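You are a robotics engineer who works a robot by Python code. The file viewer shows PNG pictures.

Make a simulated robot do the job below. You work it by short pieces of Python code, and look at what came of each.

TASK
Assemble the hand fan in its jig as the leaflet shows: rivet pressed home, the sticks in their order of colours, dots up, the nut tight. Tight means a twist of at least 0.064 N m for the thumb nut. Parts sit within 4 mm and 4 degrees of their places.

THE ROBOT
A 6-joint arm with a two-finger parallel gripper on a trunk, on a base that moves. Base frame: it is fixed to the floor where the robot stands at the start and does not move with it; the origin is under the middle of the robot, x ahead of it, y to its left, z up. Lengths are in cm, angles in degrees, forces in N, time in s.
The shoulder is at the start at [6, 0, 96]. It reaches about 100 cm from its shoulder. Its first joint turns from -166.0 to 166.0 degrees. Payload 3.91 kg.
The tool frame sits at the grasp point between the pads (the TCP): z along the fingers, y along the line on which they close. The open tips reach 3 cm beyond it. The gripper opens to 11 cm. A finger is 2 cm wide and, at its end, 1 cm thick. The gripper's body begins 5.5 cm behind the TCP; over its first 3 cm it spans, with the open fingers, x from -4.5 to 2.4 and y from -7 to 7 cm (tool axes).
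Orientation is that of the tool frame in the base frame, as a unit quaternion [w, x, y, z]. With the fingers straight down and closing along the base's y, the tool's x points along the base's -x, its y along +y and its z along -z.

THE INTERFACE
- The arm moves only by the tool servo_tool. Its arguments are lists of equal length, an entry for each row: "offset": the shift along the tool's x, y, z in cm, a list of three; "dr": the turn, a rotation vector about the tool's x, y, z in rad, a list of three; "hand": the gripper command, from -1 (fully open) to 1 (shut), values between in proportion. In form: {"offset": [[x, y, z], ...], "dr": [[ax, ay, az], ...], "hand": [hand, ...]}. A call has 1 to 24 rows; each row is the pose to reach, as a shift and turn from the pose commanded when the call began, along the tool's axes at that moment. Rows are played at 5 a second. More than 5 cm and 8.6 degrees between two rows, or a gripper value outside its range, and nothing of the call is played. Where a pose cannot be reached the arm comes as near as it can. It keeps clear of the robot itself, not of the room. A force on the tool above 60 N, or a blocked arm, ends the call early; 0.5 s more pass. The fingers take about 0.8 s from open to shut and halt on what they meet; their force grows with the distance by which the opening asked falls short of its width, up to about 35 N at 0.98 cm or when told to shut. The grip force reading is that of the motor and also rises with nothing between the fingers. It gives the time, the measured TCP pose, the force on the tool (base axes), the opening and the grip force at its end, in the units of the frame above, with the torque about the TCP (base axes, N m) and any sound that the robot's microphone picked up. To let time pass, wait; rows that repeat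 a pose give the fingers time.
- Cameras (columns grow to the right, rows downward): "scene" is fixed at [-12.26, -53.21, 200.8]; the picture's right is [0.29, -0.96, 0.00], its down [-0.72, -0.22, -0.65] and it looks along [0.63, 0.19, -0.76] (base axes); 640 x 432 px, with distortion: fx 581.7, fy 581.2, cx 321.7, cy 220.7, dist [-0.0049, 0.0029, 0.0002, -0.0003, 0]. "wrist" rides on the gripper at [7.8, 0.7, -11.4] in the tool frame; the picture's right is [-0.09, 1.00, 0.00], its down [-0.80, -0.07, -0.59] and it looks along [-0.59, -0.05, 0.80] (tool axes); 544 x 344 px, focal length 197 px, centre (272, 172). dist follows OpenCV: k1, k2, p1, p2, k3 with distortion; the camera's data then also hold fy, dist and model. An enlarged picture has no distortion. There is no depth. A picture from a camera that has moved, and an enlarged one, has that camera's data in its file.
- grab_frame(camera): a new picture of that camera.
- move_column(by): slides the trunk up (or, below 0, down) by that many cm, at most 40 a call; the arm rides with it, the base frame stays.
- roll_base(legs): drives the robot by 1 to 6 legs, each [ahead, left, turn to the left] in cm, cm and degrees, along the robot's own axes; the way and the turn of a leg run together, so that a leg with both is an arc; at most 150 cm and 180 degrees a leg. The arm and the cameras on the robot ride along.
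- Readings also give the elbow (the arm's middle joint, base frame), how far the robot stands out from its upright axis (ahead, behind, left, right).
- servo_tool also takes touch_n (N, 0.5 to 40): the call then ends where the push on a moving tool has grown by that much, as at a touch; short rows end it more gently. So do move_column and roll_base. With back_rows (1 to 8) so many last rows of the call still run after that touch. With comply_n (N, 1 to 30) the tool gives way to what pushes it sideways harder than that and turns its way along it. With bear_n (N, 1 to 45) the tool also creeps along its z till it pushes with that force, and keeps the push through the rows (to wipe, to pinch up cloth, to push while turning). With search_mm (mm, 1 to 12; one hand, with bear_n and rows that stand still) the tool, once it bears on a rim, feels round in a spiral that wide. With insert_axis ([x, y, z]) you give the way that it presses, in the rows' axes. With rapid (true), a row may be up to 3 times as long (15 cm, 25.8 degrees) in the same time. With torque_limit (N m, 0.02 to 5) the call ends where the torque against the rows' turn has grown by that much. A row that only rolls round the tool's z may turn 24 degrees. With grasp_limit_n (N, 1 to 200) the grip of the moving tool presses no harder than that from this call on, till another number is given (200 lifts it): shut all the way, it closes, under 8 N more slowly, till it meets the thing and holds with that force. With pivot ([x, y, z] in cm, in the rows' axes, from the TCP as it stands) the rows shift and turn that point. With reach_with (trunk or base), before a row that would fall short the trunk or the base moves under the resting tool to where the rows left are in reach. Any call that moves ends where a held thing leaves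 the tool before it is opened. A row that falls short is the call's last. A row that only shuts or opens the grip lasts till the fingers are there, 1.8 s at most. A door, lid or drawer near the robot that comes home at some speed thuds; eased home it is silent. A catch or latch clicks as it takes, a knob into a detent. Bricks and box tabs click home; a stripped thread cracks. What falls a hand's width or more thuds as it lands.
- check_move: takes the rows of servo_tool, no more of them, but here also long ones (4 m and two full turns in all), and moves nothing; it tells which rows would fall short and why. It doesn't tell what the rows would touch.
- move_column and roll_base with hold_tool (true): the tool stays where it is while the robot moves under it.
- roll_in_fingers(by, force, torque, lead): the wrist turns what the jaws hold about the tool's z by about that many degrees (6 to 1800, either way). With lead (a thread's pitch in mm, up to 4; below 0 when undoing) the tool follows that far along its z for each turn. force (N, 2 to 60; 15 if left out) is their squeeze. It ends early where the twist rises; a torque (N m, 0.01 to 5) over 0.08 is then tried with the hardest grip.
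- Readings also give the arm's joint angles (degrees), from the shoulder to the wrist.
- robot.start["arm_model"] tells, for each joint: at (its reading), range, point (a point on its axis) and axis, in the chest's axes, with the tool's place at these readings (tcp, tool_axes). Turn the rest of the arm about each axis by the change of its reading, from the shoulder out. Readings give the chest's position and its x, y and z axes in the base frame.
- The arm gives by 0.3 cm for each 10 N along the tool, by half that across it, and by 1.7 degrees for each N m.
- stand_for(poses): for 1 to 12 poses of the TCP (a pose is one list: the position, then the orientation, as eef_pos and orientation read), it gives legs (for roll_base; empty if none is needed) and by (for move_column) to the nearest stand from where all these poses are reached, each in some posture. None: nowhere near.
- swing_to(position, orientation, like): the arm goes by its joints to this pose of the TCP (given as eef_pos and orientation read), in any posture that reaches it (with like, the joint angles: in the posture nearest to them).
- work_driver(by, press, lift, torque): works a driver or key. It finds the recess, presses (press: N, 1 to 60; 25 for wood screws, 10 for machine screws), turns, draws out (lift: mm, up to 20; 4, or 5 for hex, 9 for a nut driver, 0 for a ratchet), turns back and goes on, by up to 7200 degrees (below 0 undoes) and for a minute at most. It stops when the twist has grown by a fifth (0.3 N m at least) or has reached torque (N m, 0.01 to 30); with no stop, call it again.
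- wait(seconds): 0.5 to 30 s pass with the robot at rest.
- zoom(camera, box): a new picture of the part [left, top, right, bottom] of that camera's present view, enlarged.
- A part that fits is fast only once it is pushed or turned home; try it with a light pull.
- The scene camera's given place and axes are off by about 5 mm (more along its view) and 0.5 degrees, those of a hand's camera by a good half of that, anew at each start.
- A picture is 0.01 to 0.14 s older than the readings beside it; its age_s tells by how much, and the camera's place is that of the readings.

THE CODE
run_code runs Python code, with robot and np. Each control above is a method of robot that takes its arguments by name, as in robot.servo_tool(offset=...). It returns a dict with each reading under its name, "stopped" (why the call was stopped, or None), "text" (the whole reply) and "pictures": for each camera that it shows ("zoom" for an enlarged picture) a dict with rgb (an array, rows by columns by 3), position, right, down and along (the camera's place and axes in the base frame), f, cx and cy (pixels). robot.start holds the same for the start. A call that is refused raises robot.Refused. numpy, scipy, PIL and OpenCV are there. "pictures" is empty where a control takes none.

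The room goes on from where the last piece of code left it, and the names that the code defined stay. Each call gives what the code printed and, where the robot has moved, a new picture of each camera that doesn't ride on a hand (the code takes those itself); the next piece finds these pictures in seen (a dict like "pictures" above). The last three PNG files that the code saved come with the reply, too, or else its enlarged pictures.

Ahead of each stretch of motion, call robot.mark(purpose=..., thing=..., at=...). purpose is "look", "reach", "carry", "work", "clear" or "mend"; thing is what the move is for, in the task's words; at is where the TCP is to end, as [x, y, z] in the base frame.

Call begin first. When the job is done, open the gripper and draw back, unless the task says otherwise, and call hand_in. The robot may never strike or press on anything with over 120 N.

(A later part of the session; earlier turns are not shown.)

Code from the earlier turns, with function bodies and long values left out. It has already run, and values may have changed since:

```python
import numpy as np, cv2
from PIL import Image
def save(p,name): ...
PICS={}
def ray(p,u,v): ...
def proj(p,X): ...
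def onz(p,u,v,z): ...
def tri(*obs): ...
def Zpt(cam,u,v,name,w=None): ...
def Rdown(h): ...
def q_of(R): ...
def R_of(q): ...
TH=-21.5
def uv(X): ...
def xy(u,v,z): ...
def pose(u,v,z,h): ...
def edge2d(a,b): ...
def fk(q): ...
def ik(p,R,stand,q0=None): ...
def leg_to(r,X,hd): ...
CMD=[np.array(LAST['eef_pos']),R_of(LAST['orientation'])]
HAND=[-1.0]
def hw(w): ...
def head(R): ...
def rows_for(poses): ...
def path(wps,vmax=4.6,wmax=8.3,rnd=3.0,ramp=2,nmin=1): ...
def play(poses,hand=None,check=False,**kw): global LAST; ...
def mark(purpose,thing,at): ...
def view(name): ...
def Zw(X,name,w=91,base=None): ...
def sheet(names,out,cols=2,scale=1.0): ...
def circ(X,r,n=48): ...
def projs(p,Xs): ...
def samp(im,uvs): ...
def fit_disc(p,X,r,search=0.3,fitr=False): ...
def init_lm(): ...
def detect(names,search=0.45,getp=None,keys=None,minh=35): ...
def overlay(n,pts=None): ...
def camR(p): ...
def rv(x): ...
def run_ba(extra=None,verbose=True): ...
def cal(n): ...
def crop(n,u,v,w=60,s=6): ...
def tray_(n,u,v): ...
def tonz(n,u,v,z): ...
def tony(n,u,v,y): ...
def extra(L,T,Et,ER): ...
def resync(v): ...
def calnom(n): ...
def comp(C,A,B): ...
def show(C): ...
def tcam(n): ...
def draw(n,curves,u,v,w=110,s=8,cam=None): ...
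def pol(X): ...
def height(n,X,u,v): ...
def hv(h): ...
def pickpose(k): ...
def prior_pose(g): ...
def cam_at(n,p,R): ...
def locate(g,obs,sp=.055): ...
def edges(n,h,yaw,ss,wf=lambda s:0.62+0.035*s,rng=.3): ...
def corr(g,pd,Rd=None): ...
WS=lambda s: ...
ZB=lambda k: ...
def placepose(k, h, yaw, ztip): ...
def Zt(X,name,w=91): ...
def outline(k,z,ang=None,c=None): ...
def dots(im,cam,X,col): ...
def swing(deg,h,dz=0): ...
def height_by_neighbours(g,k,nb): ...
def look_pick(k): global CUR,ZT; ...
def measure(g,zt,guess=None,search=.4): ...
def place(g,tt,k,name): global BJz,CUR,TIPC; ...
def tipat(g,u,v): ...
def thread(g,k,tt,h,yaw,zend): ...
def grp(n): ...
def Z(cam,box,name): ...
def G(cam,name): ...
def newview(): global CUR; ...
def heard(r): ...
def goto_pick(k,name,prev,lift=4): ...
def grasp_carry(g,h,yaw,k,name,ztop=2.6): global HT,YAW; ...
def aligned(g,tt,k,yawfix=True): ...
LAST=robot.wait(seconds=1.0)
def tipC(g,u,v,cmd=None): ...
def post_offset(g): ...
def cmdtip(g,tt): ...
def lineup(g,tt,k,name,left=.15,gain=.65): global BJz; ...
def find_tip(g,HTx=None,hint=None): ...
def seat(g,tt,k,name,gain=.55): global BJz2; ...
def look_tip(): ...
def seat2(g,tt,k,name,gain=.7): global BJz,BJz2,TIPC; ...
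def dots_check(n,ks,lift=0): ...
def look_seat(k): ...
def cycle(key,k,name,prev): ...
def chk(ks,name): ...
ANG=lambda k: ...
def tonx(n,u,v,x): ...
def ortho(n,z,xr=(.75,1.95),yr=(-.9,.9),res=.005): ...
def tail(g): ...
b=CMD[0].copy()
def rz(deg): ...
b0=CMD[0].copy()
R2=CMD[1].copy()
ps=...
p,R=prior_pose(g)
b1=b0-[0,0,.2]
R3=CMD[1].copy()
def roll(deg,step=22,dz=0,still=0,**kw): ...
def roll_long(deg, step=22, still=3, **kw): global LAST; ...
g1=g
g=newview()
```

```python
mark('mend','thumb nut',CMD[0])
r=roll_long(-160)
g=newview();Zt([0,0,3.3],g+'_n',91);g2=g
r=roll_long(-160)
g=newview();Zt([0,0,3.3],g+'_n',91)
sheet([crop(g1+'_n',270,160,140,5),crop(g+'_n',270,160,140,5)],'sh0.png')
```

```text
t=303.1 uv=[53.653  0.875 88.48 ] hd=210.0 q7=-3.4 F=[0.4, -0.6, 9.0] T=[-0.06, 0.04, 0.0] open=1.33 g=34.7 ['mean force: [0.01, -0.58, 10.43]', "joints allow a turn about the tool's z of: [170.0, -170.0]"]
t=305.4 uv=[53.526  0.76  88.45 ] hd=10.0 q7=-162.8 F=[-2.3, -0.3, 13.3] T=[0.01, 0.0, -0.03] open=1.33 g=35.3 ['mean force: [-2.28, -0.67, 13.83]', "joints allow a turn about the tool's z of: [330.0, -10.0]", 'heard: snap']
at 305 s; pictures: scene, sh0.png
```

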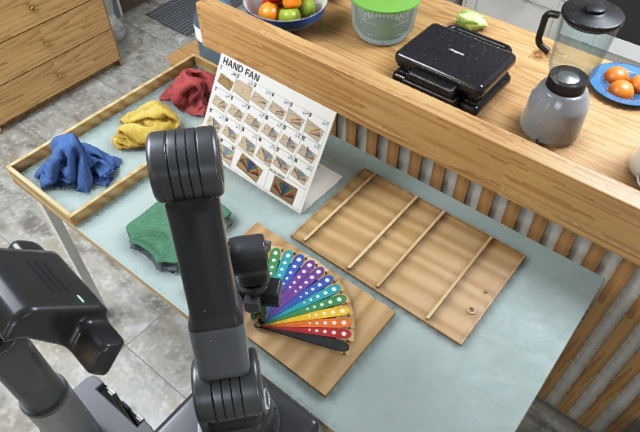

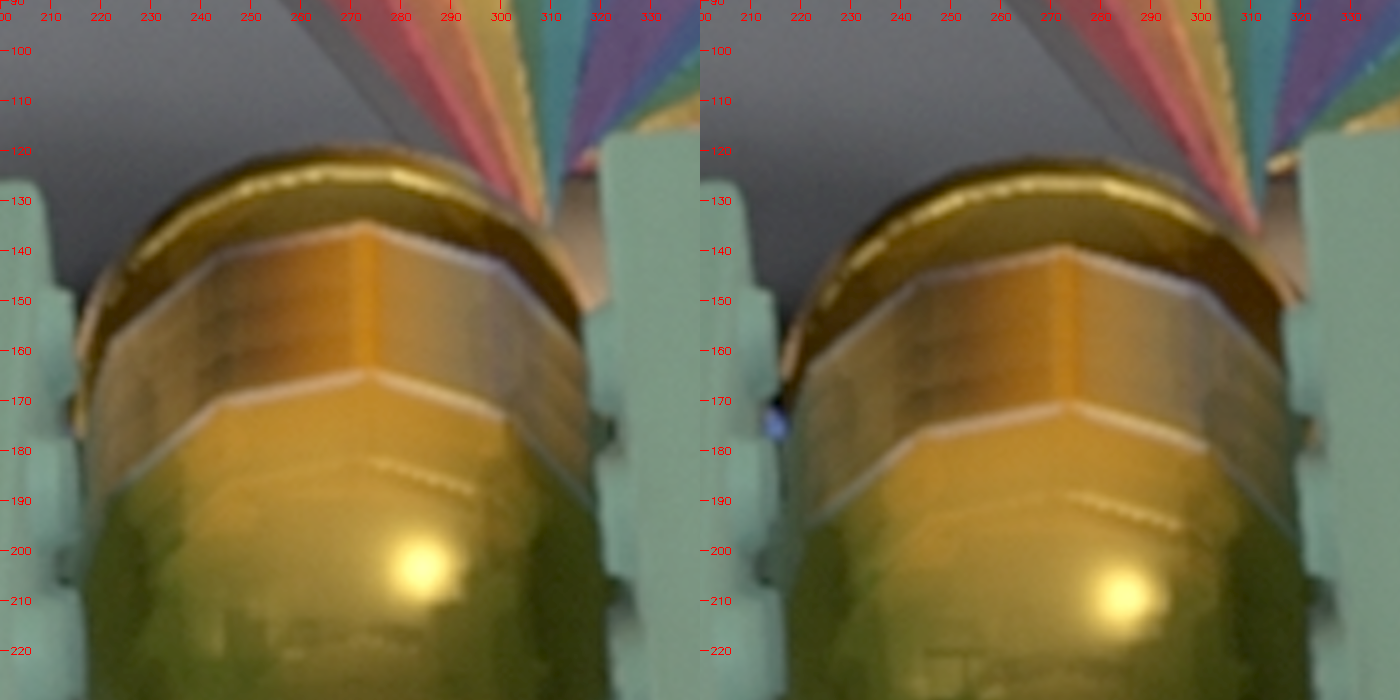

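```python
g3=g
mark('work','thumb nut',CMD[0])
r=roll_long(160,step=20)
g=newview();Zt([0,0,3.3],g+'_n',91)
sheet([crop(g2+'_n',270,160,140,5),crop(g+'_n',270,160,140,5)],'sh0.png')
```

```text
t=307.7 uv=[53.684  0.822 88.44 ] hd=210.3 q7=-4.3 F=[0.0, -1.1, 10.2] T=[-0.08, 0.02, 0.01] open=1.33 g=35.1 ['mean force: [-0.38, -0.41, 9.86]', "joints allow a turn about the tool's z of: [170.0, -170.0]", 'heard: pop']
at 308 s; pictures: scene, sh0.png
```

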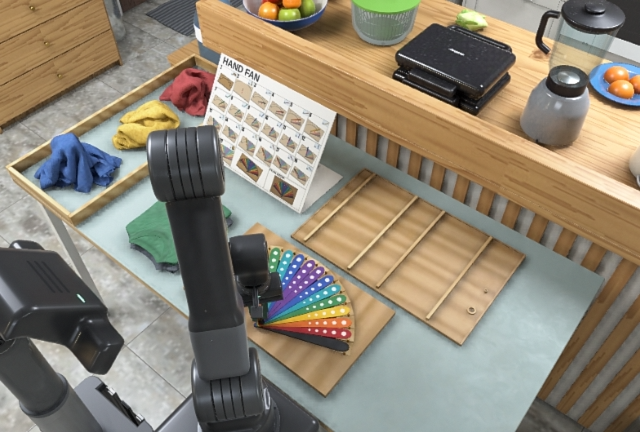

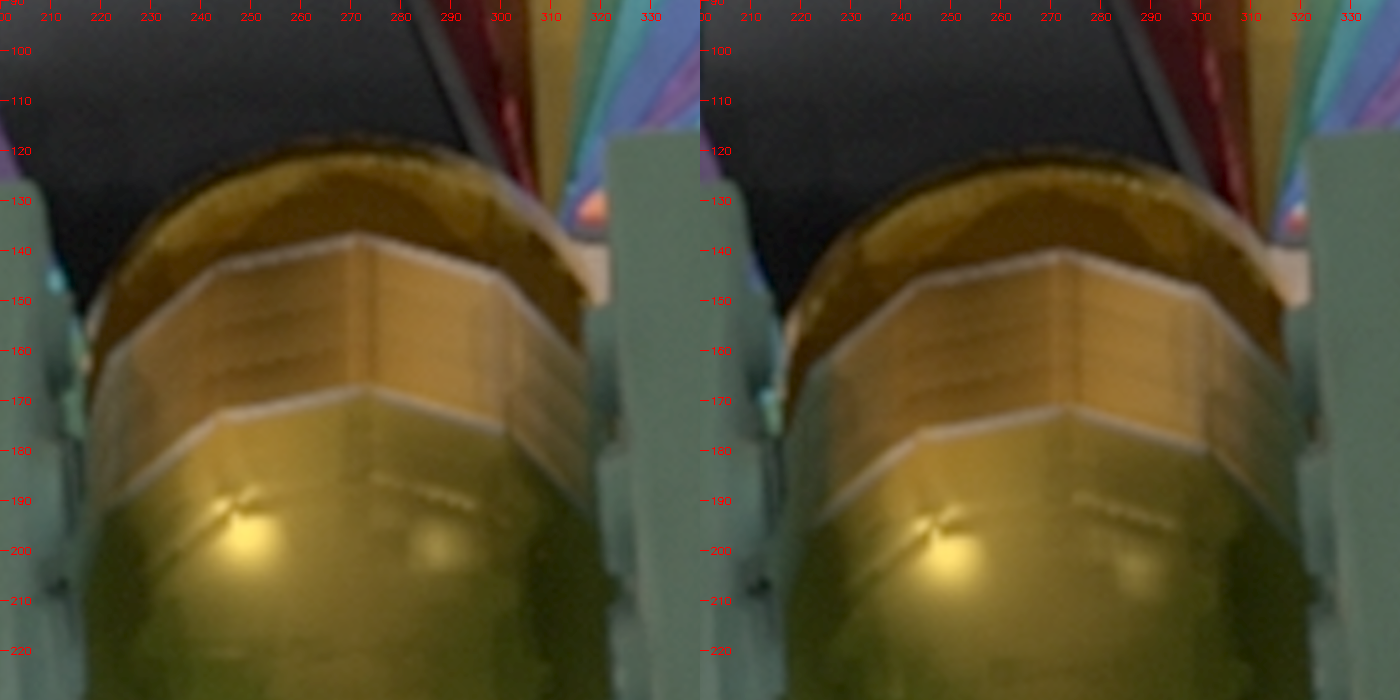

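```python
mark('mend','rivet',CMD[0])
for i in range(4):
    r=roll_long(-40,step=20,still=2)
    if heard(r): break
g=newview();Zt([0,0,3.3],g+'_n',91)
Image.fromarray(crop(g+'_n',270,160,140,5)).save('sh0.png')
```

```text
t=308.7 uv=[53.705  0.852 88.45 ] hd=250.0 q7=-43.9 F=[-0.8, 0.5, 9.7] T=[0.05, 0.1, -0.01] open=1.33 g=34.7 ['mean force: [-1.32, 0.13, 9.98]', "joints allow a turn about the tool's z of: [210.0, -130.0]"]
t=309.6 uv=[53.597  0.907 88.44 ] hd=290.0 q7=-84.2 F=[-0.9, 1.8, 9.8] T=[0.0, 0.1, -0.02] open=1.33 g=35.1 ['mean force: [-0.97, 0.86, 10.63]', "joints allow a turn about the tool's z of: [250.0, -90.0]"]
t=310.5 uv=[53.553  0.91  88.45 ] hd=330.1 q7=-123.5 F=[-0.4, 0.0, 10.2] T=[-0.02, 0.06, -0.04] open=1.33 g=34.5 ['mean force: [-1.1, -0.71, 10.2]', "joints allow a turn about the tool's z of: [290.0, -50.0]"]
t=311.4 uv=[53.513  0.766 88.46 ] hd=10.1 q7=-163.1 F=[-0.9, -1.9, 10.7] T=[0.01, -0.01, 0.0] open=1.33 g=34.5 ['mean force: [-0.63, -1.29, 10.6]', "joints allow a turn about the tool's z of: [330.0, -10.0]", 'heard: snap']
at 311 s; pictures: scene, sh0.png
```

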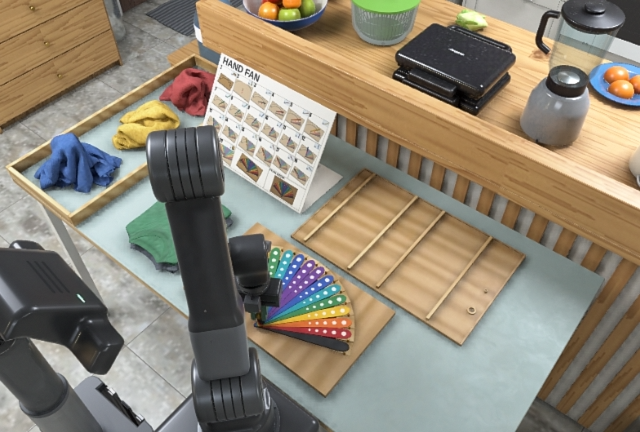

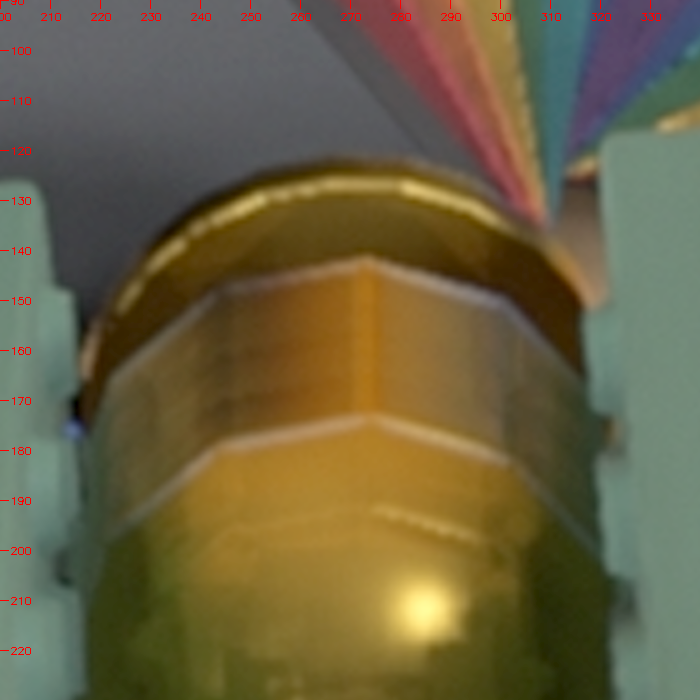

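```python
b=CMD[0].copy();Rc=CMD[1].copy()
mark('mend','thumb nut',b+[0,0,.6])
r=play([(b+[0,0,z],Rc) for z in(.15,.3,.4,.4,.4)])
if not heard(r):
    r=play([(b+[0,0,z],Rc) for z in(.5,.6,.6,.6)])
g=newview();Zt([0,0,3.3],g+'_n',91)
Z('scene',[240,305,290,339],'s_p3')
sheet([crop(g+'_n',270,160,140,4),np.asarray(PICS['s_p3']['rgb'])],'sh0.png')
```

```text
t=312.5 n=5 uv=[53.713  0.748 88.62 ] hd=10.1 err=[ 0.069 -0.107  0.19 ] rot=[ 0.     0.    -0.002] F=[0.3, -0.5, 0.0] T=[0.01, 0.02, -0.01] open=1.33 g=35.3 cz=103.02 ['mean force: [-0.24, -0.25, -0.1]', 'heard: pop']
at 313 s; pictures: scene, sh0.png
```

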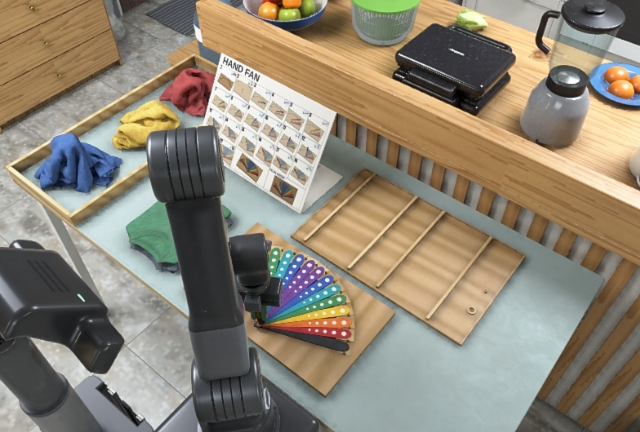

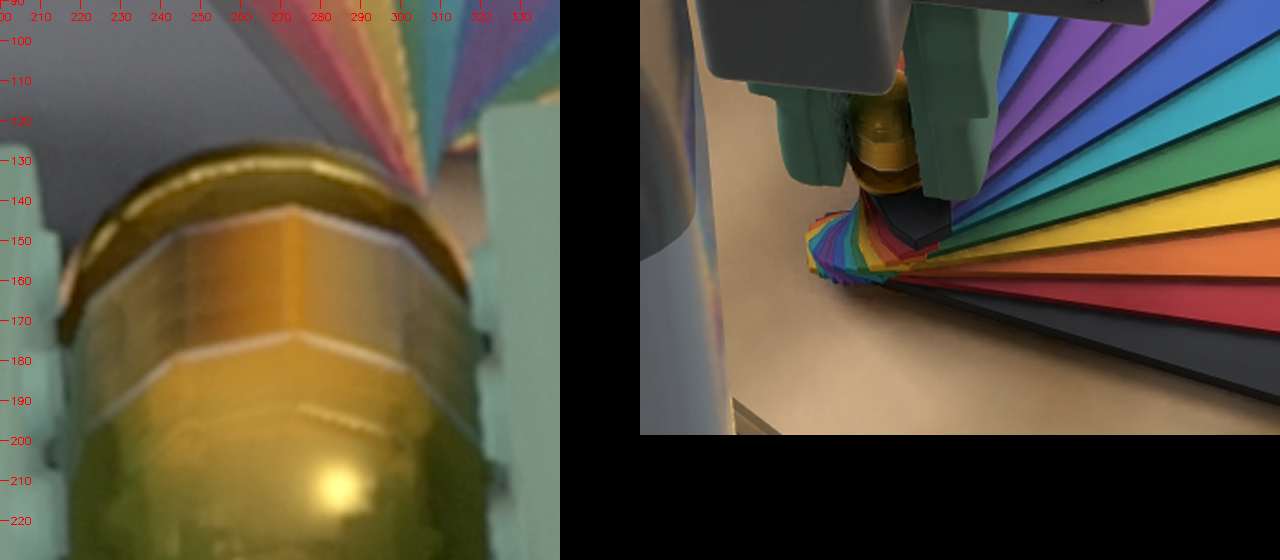

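```python
mark('mend','thumb nut',b+[0,0,.65])
r=play([(b+[0,0,z],Rc) for z in(.52,.65,.65,.65,.65)])
g=newview();Zt([0,0,3.3],g+'_n',91)
Z('scene',[240,305,290,339],'s_p4')
sheet([crop(g+'_n',270,160,140,4),np.asarray(PICS['s_p4']['rgb'])],'sh0.png')
```

```text
t=313.6 n=5 uv=[53.798  0.696 88.84 ] hd=10.1 err=[ 0.129 -0.187  0.16 ] rot=[ 0.     0.    -0.002] F=[-0.2, -0.5, 0.8] T=[0.01, -0.04, -0.02] open=1.33 g=35.0 cz=103.02 ['mean force: [0.1, 0.28, 0.02]']
at 314 s; pictures: scene, sh0.png
```

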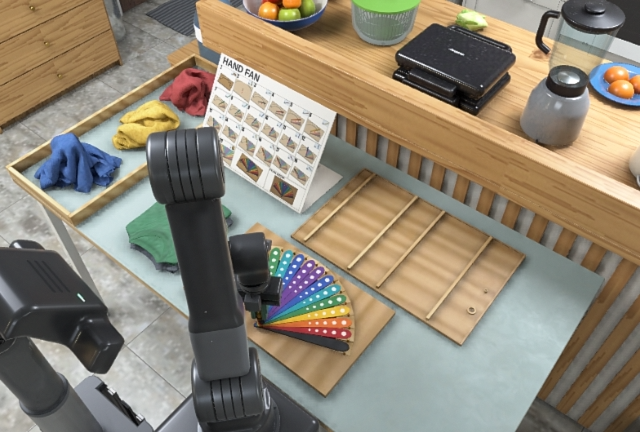

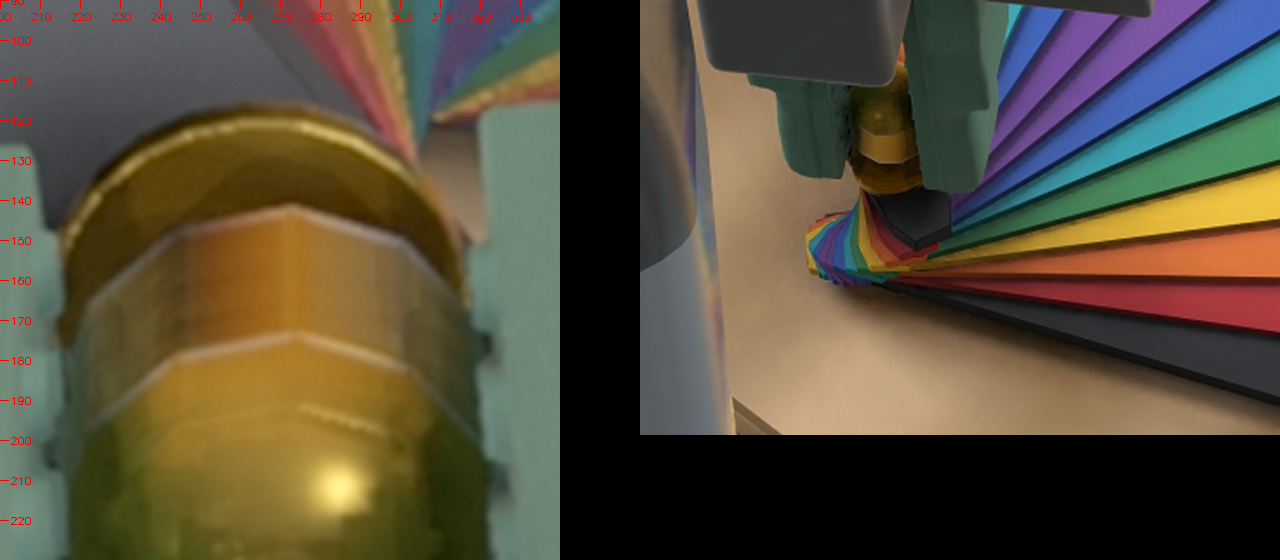

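```python
mark('mend','rivet',b)
for zs in ((.5,.38,.28,.28),(.18,.1,.1),(.03,-.04,-.04)):
    r=play([(b+[0,0,z],Rc) for z in zs])
    if heard(r): break
g=newview();Zt([0,0,3.3],g+'_n',91)
Image.fromarray(crop(g+'_n',270,160,140,4)).save('sh0.png')
```

```text
t=314.7 n=4 uv=[53.593  0.808 88.5  ] hd=10.1 err=[-0.021 -0.007  0.19 ] rot=[ 0.     0.    -0.002] F=[0.0, -0.9, 0.0] T=[0.0, 0.03, -0.01] open=1.33 g=35.4 cz=103.03 []
t=315.3 n=3 uv=[53.57   0.756 88.45 ] hd=10.1 err=[-0.061 -0.047  0.32 ] rot=[ 0.01  -0.114 -0.002] F=[-1.1, -0.5, 7.2] T=[-0.02, 0.01, -0.03] open=1.33 g=35.4 cz=103.04 ['heard: snap']
at 315 s; pictures: scene, sh0.png
```

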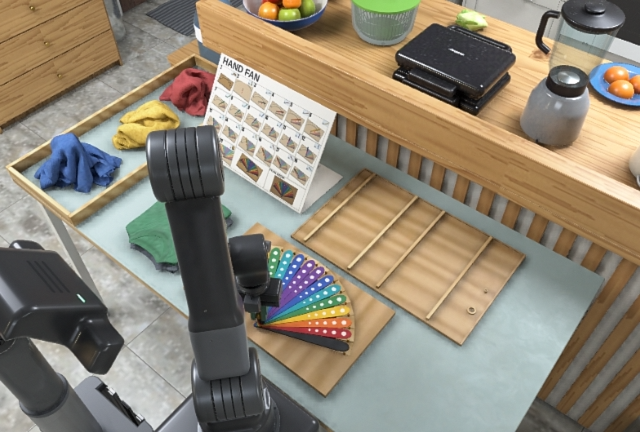

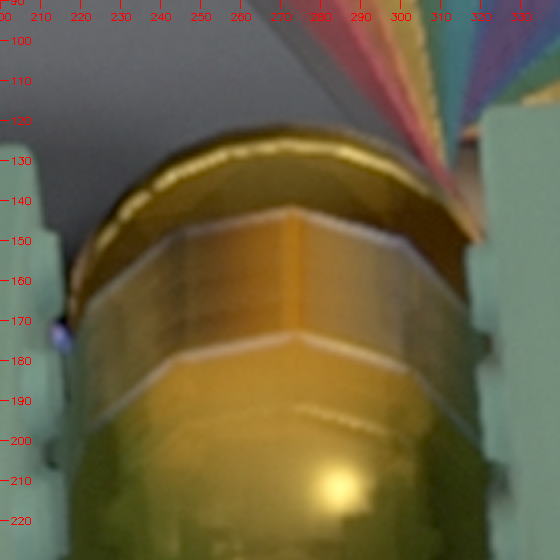

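```python
mark('mend','thumb nut',CMD[0])
r=play([(CMD[0],CMD[1])],hand=hw(2.2))
g=newview();p,R=prior_pose(g);print(uv(p));Zt([0,0,p[2]-86.5],g+'_n',91)
zb=p[2]-85.72
Image.fromarray(draw(g+'_n',[circ([0,0,zb],.73),circ([0,0,zb-.84],.73),circ([0,0,zb-1.4],.3,16)],270,160,200,4)).save('sh0.png')
```

```text
t=316.5 n=1 uv=[53.6   0.79 88.43] hd=10.1 err=[-0.021 -0.027  0.3  ] rot=[-0.114 -0.01  -0.002] F=[-0.2, -0.4, -0.3] T=[0.01, 0.03, -0.01] open=2.25 g=0.0 cz=103.02 ['mean force: [0.25, -0.09, 0.59]', 'heard: pop']
[53.671  0.757 88.404]
at 317 s; pictures: scene, sh0.png
```

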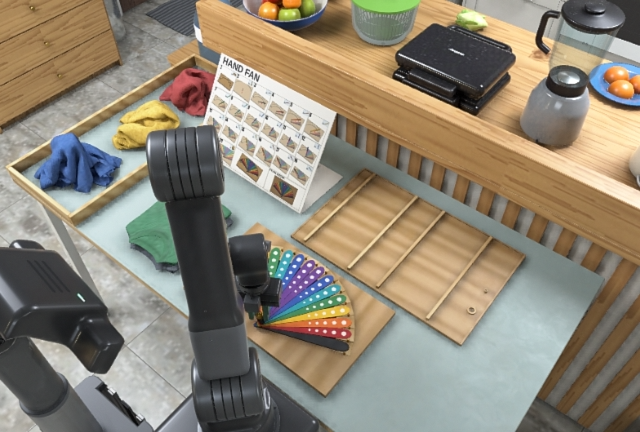

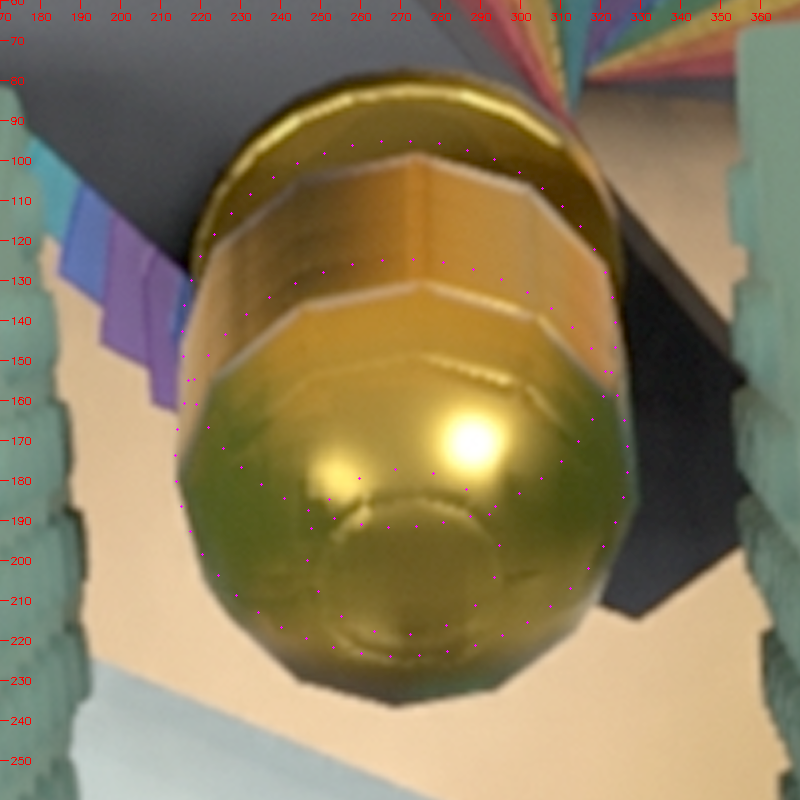

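```python
A0=TH-68.0;a0=hv(A0);n0=hv(A0+90)
PP=np.r_[xy(53.62,.79,0)[:2],0]+a0*9.0-n0*.72
Rb=Rdown(351.0);tg=np.r_[PP[:2],ZB(0)+.4+3+.7-.15]
mark('mend','rivet',tg)
ps=path([(CMD[0]+[0,0,3.2],CMD[1]),(np.r_[tg[:2],CMD[0][2]+2.6],Rb),(tg+[0,0,.8],Rb)],vmax=2.5,rnd=1.2,ramp=1)+[(tg+[0,0,z],Rb) for z in(.35,.1,0)]
play(ps,check=True)
hs=[hw(2.2)]*3+list(np.linspace(hw(2.2),1,3))+[1.0]*(len(ps)-6)
r=play(ps,hand=hs)
g=newview();p,R=prior_pose(g);print(uv(p),pol(p));Zt([0,0,3.6],g+'_n',130)
zt=p[2]-ZB(0)-.4
Image.fromarray(draw(g+'_n',[np.array([[x,y,zt] for x in(-1,-.5,0,.5,1) for y in(-3,-2.5,-2,-1.5,1.5,2,2.5,3)])],272,172,340,2)).save('sh0.png')
```

```text
every row is in reach
t=319.2 n=11 uv=[56.318 -7.856 85.59 ] hd=350.7 err=[-0.017 -0.027  0.051] rot=[ 0.009  0.114 -0.289] F=[-0.6, -0.2, 0.2] T=[-0.02, 0.0, 0.02] open=0.0 g=24.4 cz=103.02 []
[56.459 -7.914 85.595] [  9.184 -71.808  85.595]
at 319 s; pictures: scene, sh0.png
```

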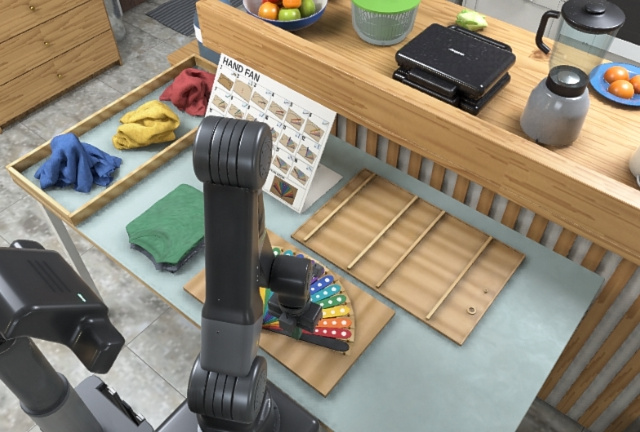

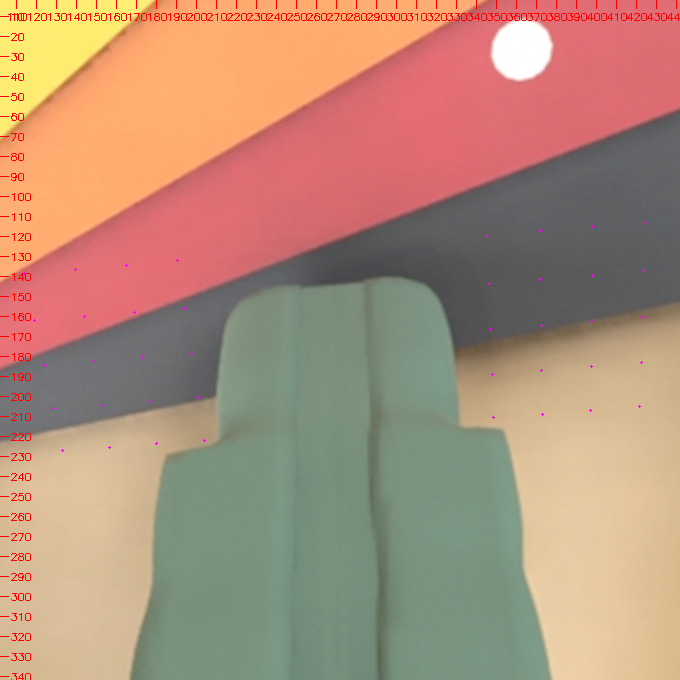

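```python
print(CMD, HAND)
print(LAST['text'])
g=newview()
print(g)
Z('scene',[200,200,400,350],'s_now')
```

```text
[array([ 49.537, -27.923,  85.539]), array([[ 0.988, -0.156,  0.   ],
       [-0.156, -0.988,  0.   ],
       [ 0.   , -0.   , -1.   ]])] [1.0]
time_s: 319.2
eef_pos: [49.52, -27.95, 85.59]
orientation: [0.0, 0.997, -0.081, -0.001]
force: [-0.6, -0.2, 0.2]
ft_torque: [-0.02, 0.0, 0.02]
opening: 0.0
grip_force: 24.4
joint angles: [-26.9, 31.8, 0.0, 132.8, 0.1, 15.5, -165.1]
elbow: [44.04, -22.14, 142.07]
joints allow a turn about the tool's z of: [340.0, -10.0]
trunk travel left (down, up): [-44.5, 9.5]
robot x, y, heading: [20.19, -21.62, -20.9]
stands out: [39.8, 28.0, 28.0, 28.0]
chest position: [20.3, -21.69, 103.02]
chest axes: [[0.9329, -0.3603, -0.0005], [0.3603, 0.9329, -0.0003], [0.0006, 0.0001, 1.0]]
w121
at 319 s; pictures: 637_zoom.png
```

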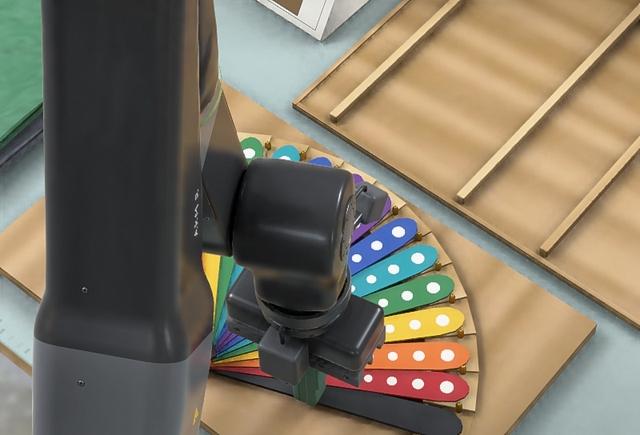

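```python
Z('wrist',[120,60,420,260],'w_now')
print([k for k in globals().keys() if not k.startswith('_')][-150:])
```

```text
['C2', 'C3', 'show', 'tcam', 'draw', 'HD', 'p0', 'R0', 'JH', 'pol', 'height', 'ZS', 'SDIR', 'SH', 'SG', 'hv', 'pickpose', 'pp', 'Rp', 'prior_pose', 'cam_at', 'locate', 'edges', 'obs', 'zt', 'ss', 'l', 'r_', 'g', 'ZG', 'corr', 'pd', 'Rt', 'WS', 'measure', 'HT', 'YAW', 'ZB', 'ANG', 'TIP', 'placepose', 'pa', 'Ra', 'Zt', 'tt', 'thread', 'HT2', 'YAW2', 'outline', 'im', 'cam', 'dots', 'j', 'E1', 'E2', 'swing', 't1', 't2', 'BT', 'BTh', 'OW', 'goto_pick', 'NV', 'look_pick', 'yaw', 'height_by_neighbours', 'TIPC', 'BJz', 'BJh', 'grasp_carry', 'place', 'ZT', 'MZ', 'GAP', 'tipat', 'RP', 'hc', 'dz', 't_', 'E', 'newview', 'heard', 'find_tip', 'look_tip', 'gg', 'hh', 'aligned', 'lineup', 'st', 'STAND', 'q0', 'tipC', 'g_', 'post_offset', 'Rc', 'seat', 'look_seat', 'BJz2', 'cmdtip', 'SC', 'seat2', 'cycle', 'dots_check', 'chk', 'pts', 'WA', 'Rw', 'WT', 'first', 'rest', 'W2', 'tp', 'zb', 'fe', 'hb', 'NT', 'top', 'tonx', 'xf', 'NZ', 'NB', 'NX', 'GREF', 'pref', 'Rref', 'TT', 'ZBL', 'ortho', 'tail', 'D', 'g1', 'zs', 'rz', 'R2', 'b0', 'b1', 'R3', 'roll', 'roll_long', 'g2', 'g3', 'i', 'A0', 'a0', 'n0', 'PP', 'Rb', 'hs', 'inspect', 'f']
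at 319 s; pictures: 638_zoom.png
```

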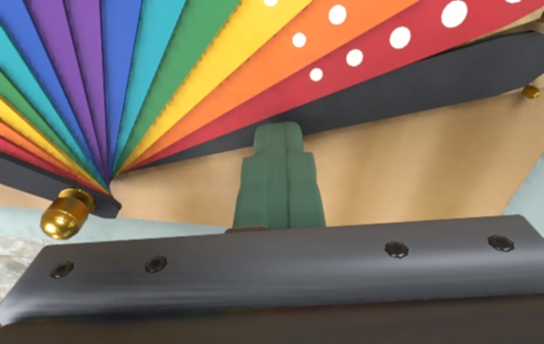

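```python
b=CMD[0].copy()
mark('work','rivet',np.r_[b[:2],84.6])
poses=[(np.r_[b[:2],z],CMD[1]) for z in np.arange(b[2]-0.1,84.2,-0.1)]
r=play(poses,touch_n=18)
print(heard(r))
g=newview()
Z('wrist',[120,60,420,260],'w_now')
```

```text
STOP/soft: time_s: 322.3
eef_pos: [49.58, -27.96, 85.16]
orientation: [0.0, 0.997, -0.081, -0.001]
force: [0.9, -0.4, 0.1]
ft_torque: [0.02, 0.01, -0.01]
opening: 0.0
grip_force: 23.5
joint angles: [-26.9, 33.2, 0.0, 132.9, 0.0, 13.9, -165.0]
elbow: [45.0, -21.77, 141.69]
joints allow a turn about the tool's z of: [340.0, -10.0]
trunk travel left (down, up): [-44.6, 9.4]
robot x, y, heading: [20.2, -21.62, -20.9]
stands out: [39.8, 28.0, 28.0, 28.0]
chest position: [20.31, -21.68, 103.01]
chest axes: [[0.9329, -0.3602, -0.0005], [0.3602, 0.9329, -0.0004], [0.0006, 0.0002, 1.0]]
heard: snap
stopped in row 13: the force on the tool changed by as much as was asked; the commanded pose now lies on the row's line, as far along as the tool got
t=322.3 n=13 uv=[56.377 -7.843 85.16 ] hd=350.7 err=[0. 0. 0.] rot=[ 0.009  0.114 -0.289] F=[0.9, -0.4, 0.1] T=[0.02, 0.01, -0.01] open=0.0 g=23.5 cz=103.01 ['heard: snap', "stopped in row 13: the force on the tool changed by as much as was asked; the commanded pose now lies on the row's line, as far along as the tool got"]
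['heard: snap']
at 322 s; pictures: scene, 641_zoom.png
```

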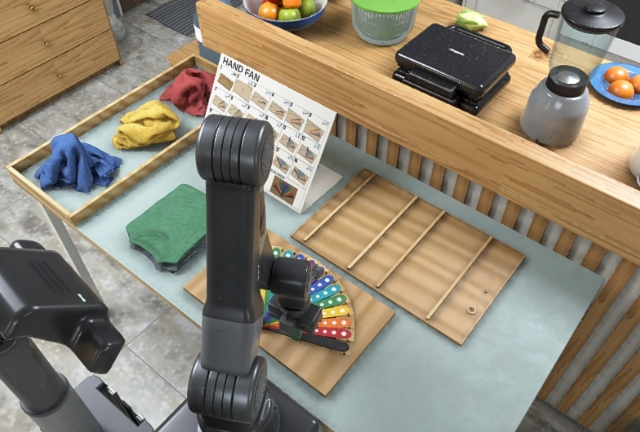

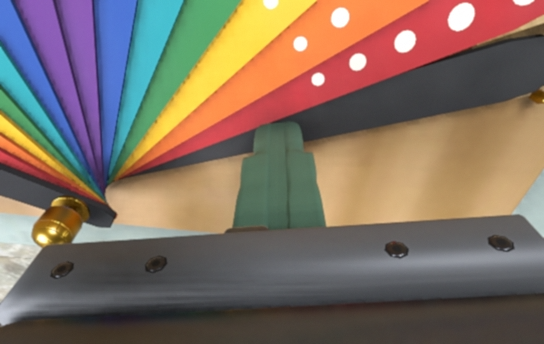

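```python
b=CMD[0].copy()
CMD[0]=np.r_[b[:2],85.05]
A=xy(53.61,0.81,91.2)
mark('reach','thumb nut',xy(53.61,0.81,88.6))
R1=Rdown(345);R2=Rdown(285);R3=Rdown(280)
poses=path([(np.r_[b[:2],90.6],R1),(A,R2),(xy(53.61,0.81,90.5),R3)],vmax=3.0,rnd=2.0)
n=len(poses)
hs=[1.0 if p_[0][2]<87.5 else hw(2.6) for p_ in poses]
print(n,[np.round(uv(p_[0]),1) for p_ in poses])
r=play(poses+[poses[-1]],hand=hs+[hs[-1]],grasp_limit_n=2.5)
print(heard(r))
g=newview();p=np.array(r['eef_pos'])
Zt([0,0,p[2]-86.5],g+'_n'); zb=p[2]-85.72; draw(g+'_n',[circ([0,0,zb],.73),circ([0,0,zb-.84],.73),circ([0,0,zb-1.4],.3,16)],270,160,200,4)
```

```text
12 [array([56.4, -7.8, 86. ]), array([56.4, -7.8, 87.9]), array([56.2, -7.4, 90.1]), array([55.9, -6.3, 90.7]), array([55.5, -5.2, 90.8]), array([55.2, -4.1, 90.9]), array([54.8, -3. , 90.9]), array([54.5, -1.8, 91. ]), array([54.1, -0.7, 91.1]), array([53.8,  0.3, 91.1]), array([53.6,  0.8, 90.9]), array([53.6,  0.8, 90.5])]
t=324.9 n=13 uv=[53.567  0.819 90.65 ] hd=280.1 err=[-0.037  0.024  0.15 ] rot=[-0.263  0.221  0.139] F=[0.5, -0.5, -0.2] T=[0.0, 0.01, -0.02] open=2.62 g=0.1 cz=103.02 []
[]
at 325 s; pictures: scene, 645_zoom.png
```

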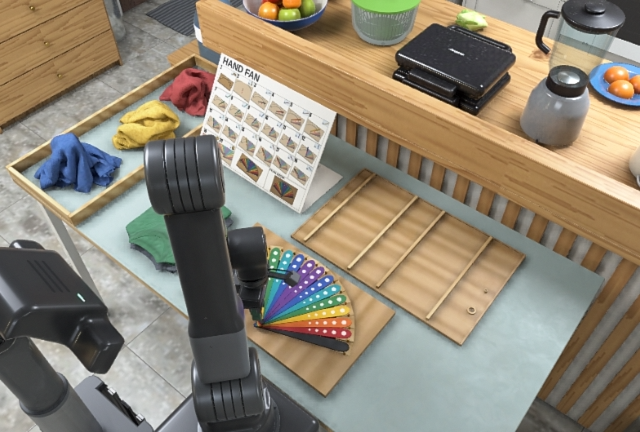

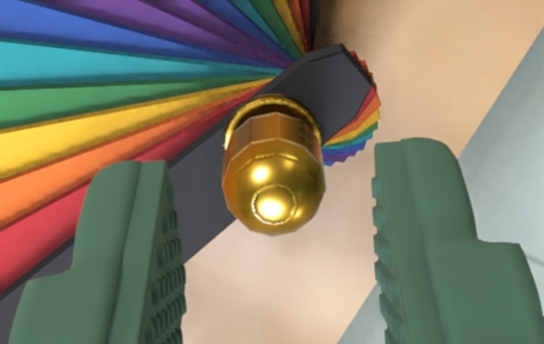

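```python
b=CMD[0].copy()
poses=[(np.r_[b[:2],z],CMD[1]) for z in (90.1,89.5,88.95,88.65,88.55,88.55)]
r=play(poses)
print(heard(r))
g=newview();p=np.array(r['eef_pos'])
Zt([0,0,p[2]-86.5],g+'_n'); zb=p[2]-85.72
im=draw(g+'_n',[circ([0,0,zb],.73),circ([0,0,zb-.84],.73),circ([0,0,zb-1.4],.3,16)],270,160,200,4)
sheet([im],'x.png')
```

```text
t=326.2 n=6 uv=[53.589  0.71  88.56 ] hd=280.2 err=[-0.057 -0.086  0.01 ] rot=[-0.19   0.309  0.227] F=[1.1, 0.1, 0.2] T=[-0.03, -0.02, -0.01] open=2.62 g=0.0 cz=103.02 []
[]
at 326 s; pictures: scene, x.png
```

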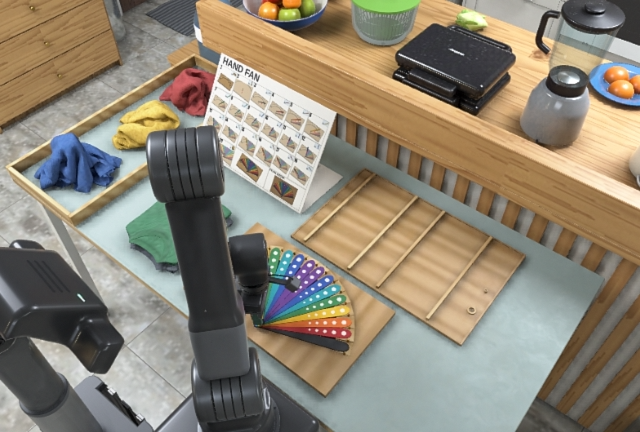

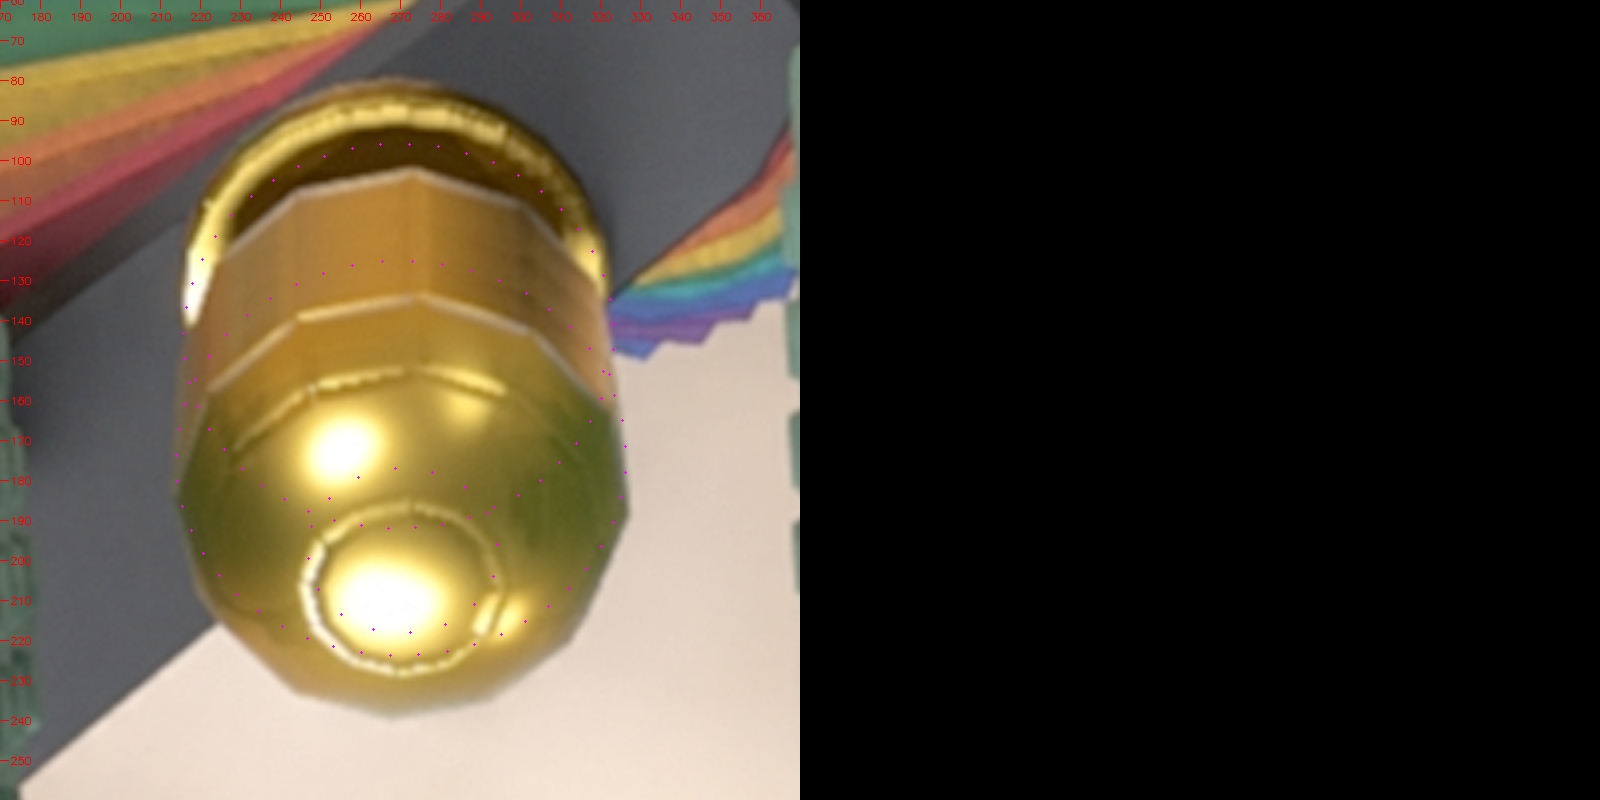

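```python
mark('work','thumb nut',CMD[0])
r=roll_long(-85,step=20,still=2)
def nutview(zn=85.72):
    g=newview();p=np.array(LAST['eef_pos'])
    Zt([0,0,2.1],g+'_n'); zb=ZACT[0]-zn
    def ring(z,rr): return circ([0,0,z],rr,90)
    im=draw(g+'_n',[ring(zb,.735),ring(zb-.86,.735),circ([0,0,zb-1.4],.3,24)],270,160,200,4)
    return g,im
ZACT=[88.65]
gA=g
g,im=nutview()
im0=draw(gA+'_n',[circ([0,0,2.93],.735,90),circ([0,0,2.07],.735,90),circ([0,0,1.53],.3,24)],270,160,200,4)
sheet([im0,im],'x.png')
```

```text
t=327.7 uv=[53.559  0.73  88.54 ] hd=5.0 q7=-158.0 F=[0.2, 0.3, -0.7] T=[0.0, 0.02, -0.04] open=2.62 g=0.0 ['mean force: [0.11, -0.01, 0.31]', "joints allow a turn about the tool's z of: [330.0, -10.0]"]
at 328 s; pictures: scene, x.png
```

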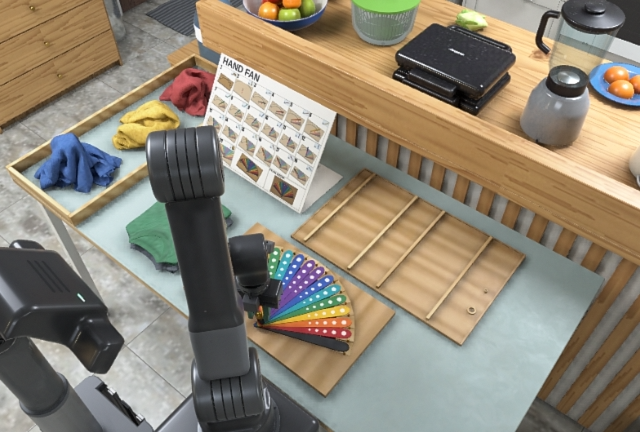

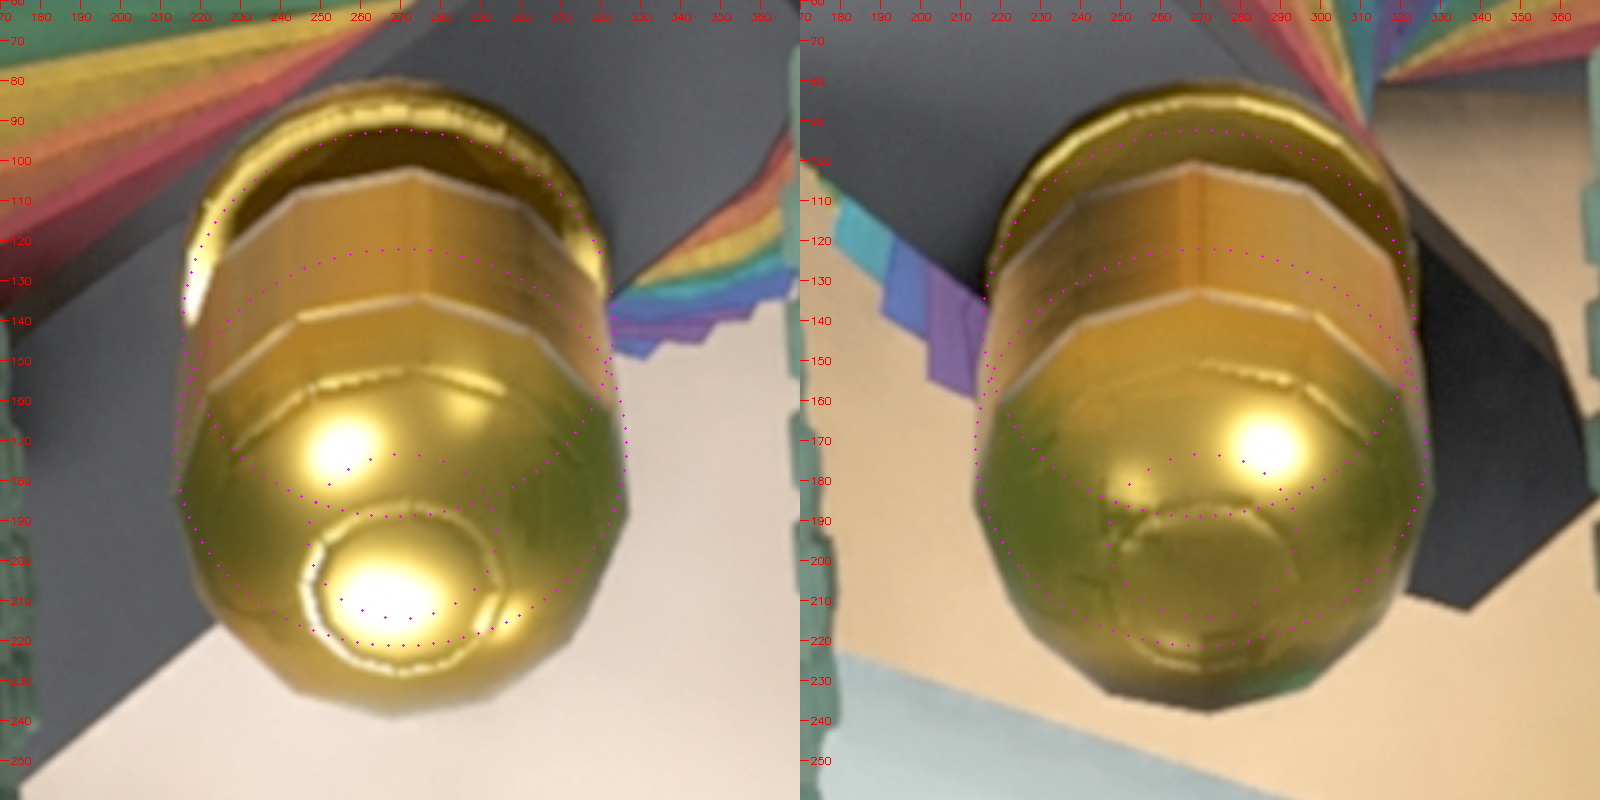

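```python
r=play([(CMD[0],CMD[1])]*2,hand=1.0,grasp_limit_n=3)
print(heard(r))
g,im=nutview()
sheet([im],'x.png',cols=1)
```

```text
STOP/soft: time_s: 330.4
eef_pos: [50.14, -19.0, 88.51]
orientation: [0.0, 0.999, 0.043, -0.002]
force: [0.5, -0.8, 0.4]
mean force: [0.0, -0.02, 0.03]
ft_torque: [-0.02, -0.01, 0.0]
opening: 1.39
grip_force: 13.9
joint angles: [-47.6, 25.5, 0.0, 130.6, 0.2, 24.0, -158.7]
elbow: [38.27, -17.58, 143.91]
joints allow a turn about the tool's z of: [330.0, -10.0]
trunk travel left (down, up): [-44.5, 9.5]
robot x, y, heading: [20.19, -21.62, -20.9]
stands out: [36.9, 28.0, 28.0, 28.0]
chest position: [20.29, -21.65, 103.02]
chest axes: [[0.9329, -0.3603, -0.0002], [0.3603, 0.9329, -0.0006], [0.0004, 0.0005, 1.0]]
heard: pop
stopped in row 2: the held thing left the tool; the commanded pose is now the measured one
t=330.4 n=2 uv=[53.615  0.698 88.51 ] hd=4.9 err=[0. 0. 0.] rot=[-0.01   0.229 -0.071] F=[0.5, -0.8, 0.4] T=[-0.02, -0.01, 0.0] open=1.39 g=13.9 cz=103.02 ['mean force: [0.0, -0.02, 0.03]', 'heard: pop', 'stopped in row 2: the held thing left the tool; the commanded pose is now the measured one']
['heard: pop']
at 330 s; pictures: scene, x.png
```

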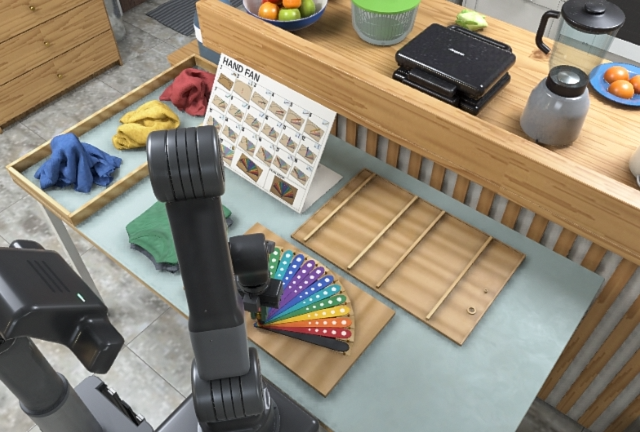

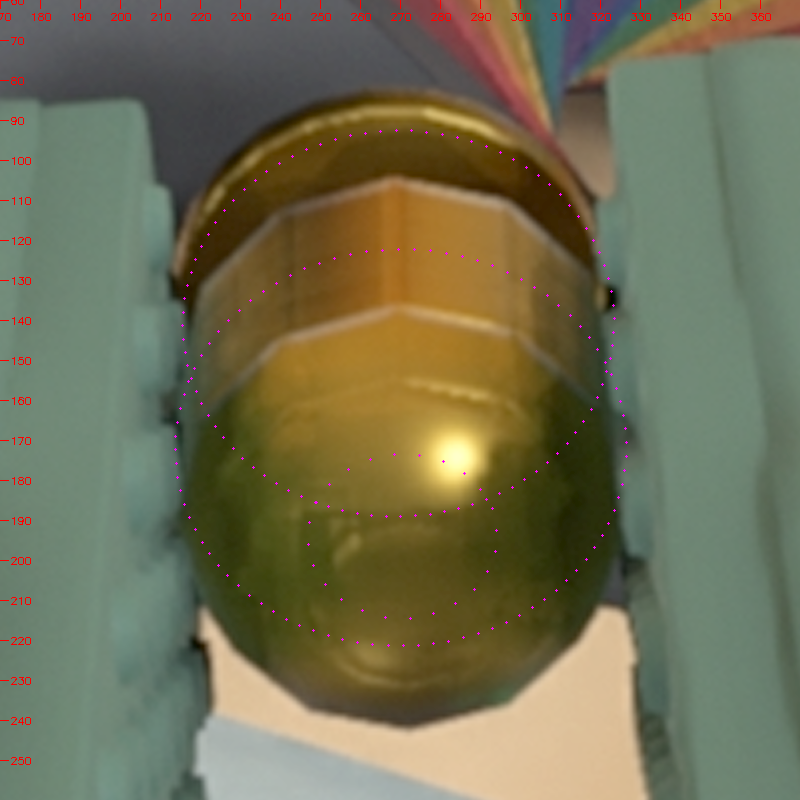

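```python
G0=g
r=robot.servo_tool(offset=[[0,0,0]]*4,dr=[[0,0,0]]*4,hand=[1.0]*4,grasp_limit_n=25);HAND[0]=1.0;LAST=r
def brief(r):
    extra=[l for l in r['text'].split('\n') if not l.startswith(('time_s','eef_pos','orientation','force:','ft_torque','opening','grip_force','joint a','joints','elbow','trunk','robot x','stands','chest'))]
    print(f"t={r['time_s']} uv={uv(np.array(r['eef_pos']))} hd={head(R_of(r['orientation'])):.1f} q7={r['joint angles'][6]} F={r['force']} T={r['ft_torque']} open={r['opening']} g={r['grip_force']}",extra)
brief(r)
g1,im1=nutview()
r=roll_long(160,step=16,still=2,bear_n=7)
g2,im2=nutview()
sheet([im1,im2],'x.png')
```

```text
t=331.4 uv=[53.631  0.683 88.51 ] hd=4.9 q7=-158.7 F=[-0.4, 0.2, 0.7] T=[0.05, -0.01, -0.01] open=1.37 g=20.7 ['mean force: [0.03, -0.06, 1.01]']
t=333.9 uv=[53.599  0.821 88.4  ] hd=205.0 q7=1.3 F=[0.9, 1.1, 6.0] T=[0.03, -0.01, -0.01] open=1.37 g=20.2 ['mean force: [-0.19, 1.16, 7.31]', "joints allow a turn about the tool's z of: [170.0, -170.0]"]
at 334 s; pictures: scene, x.png
```

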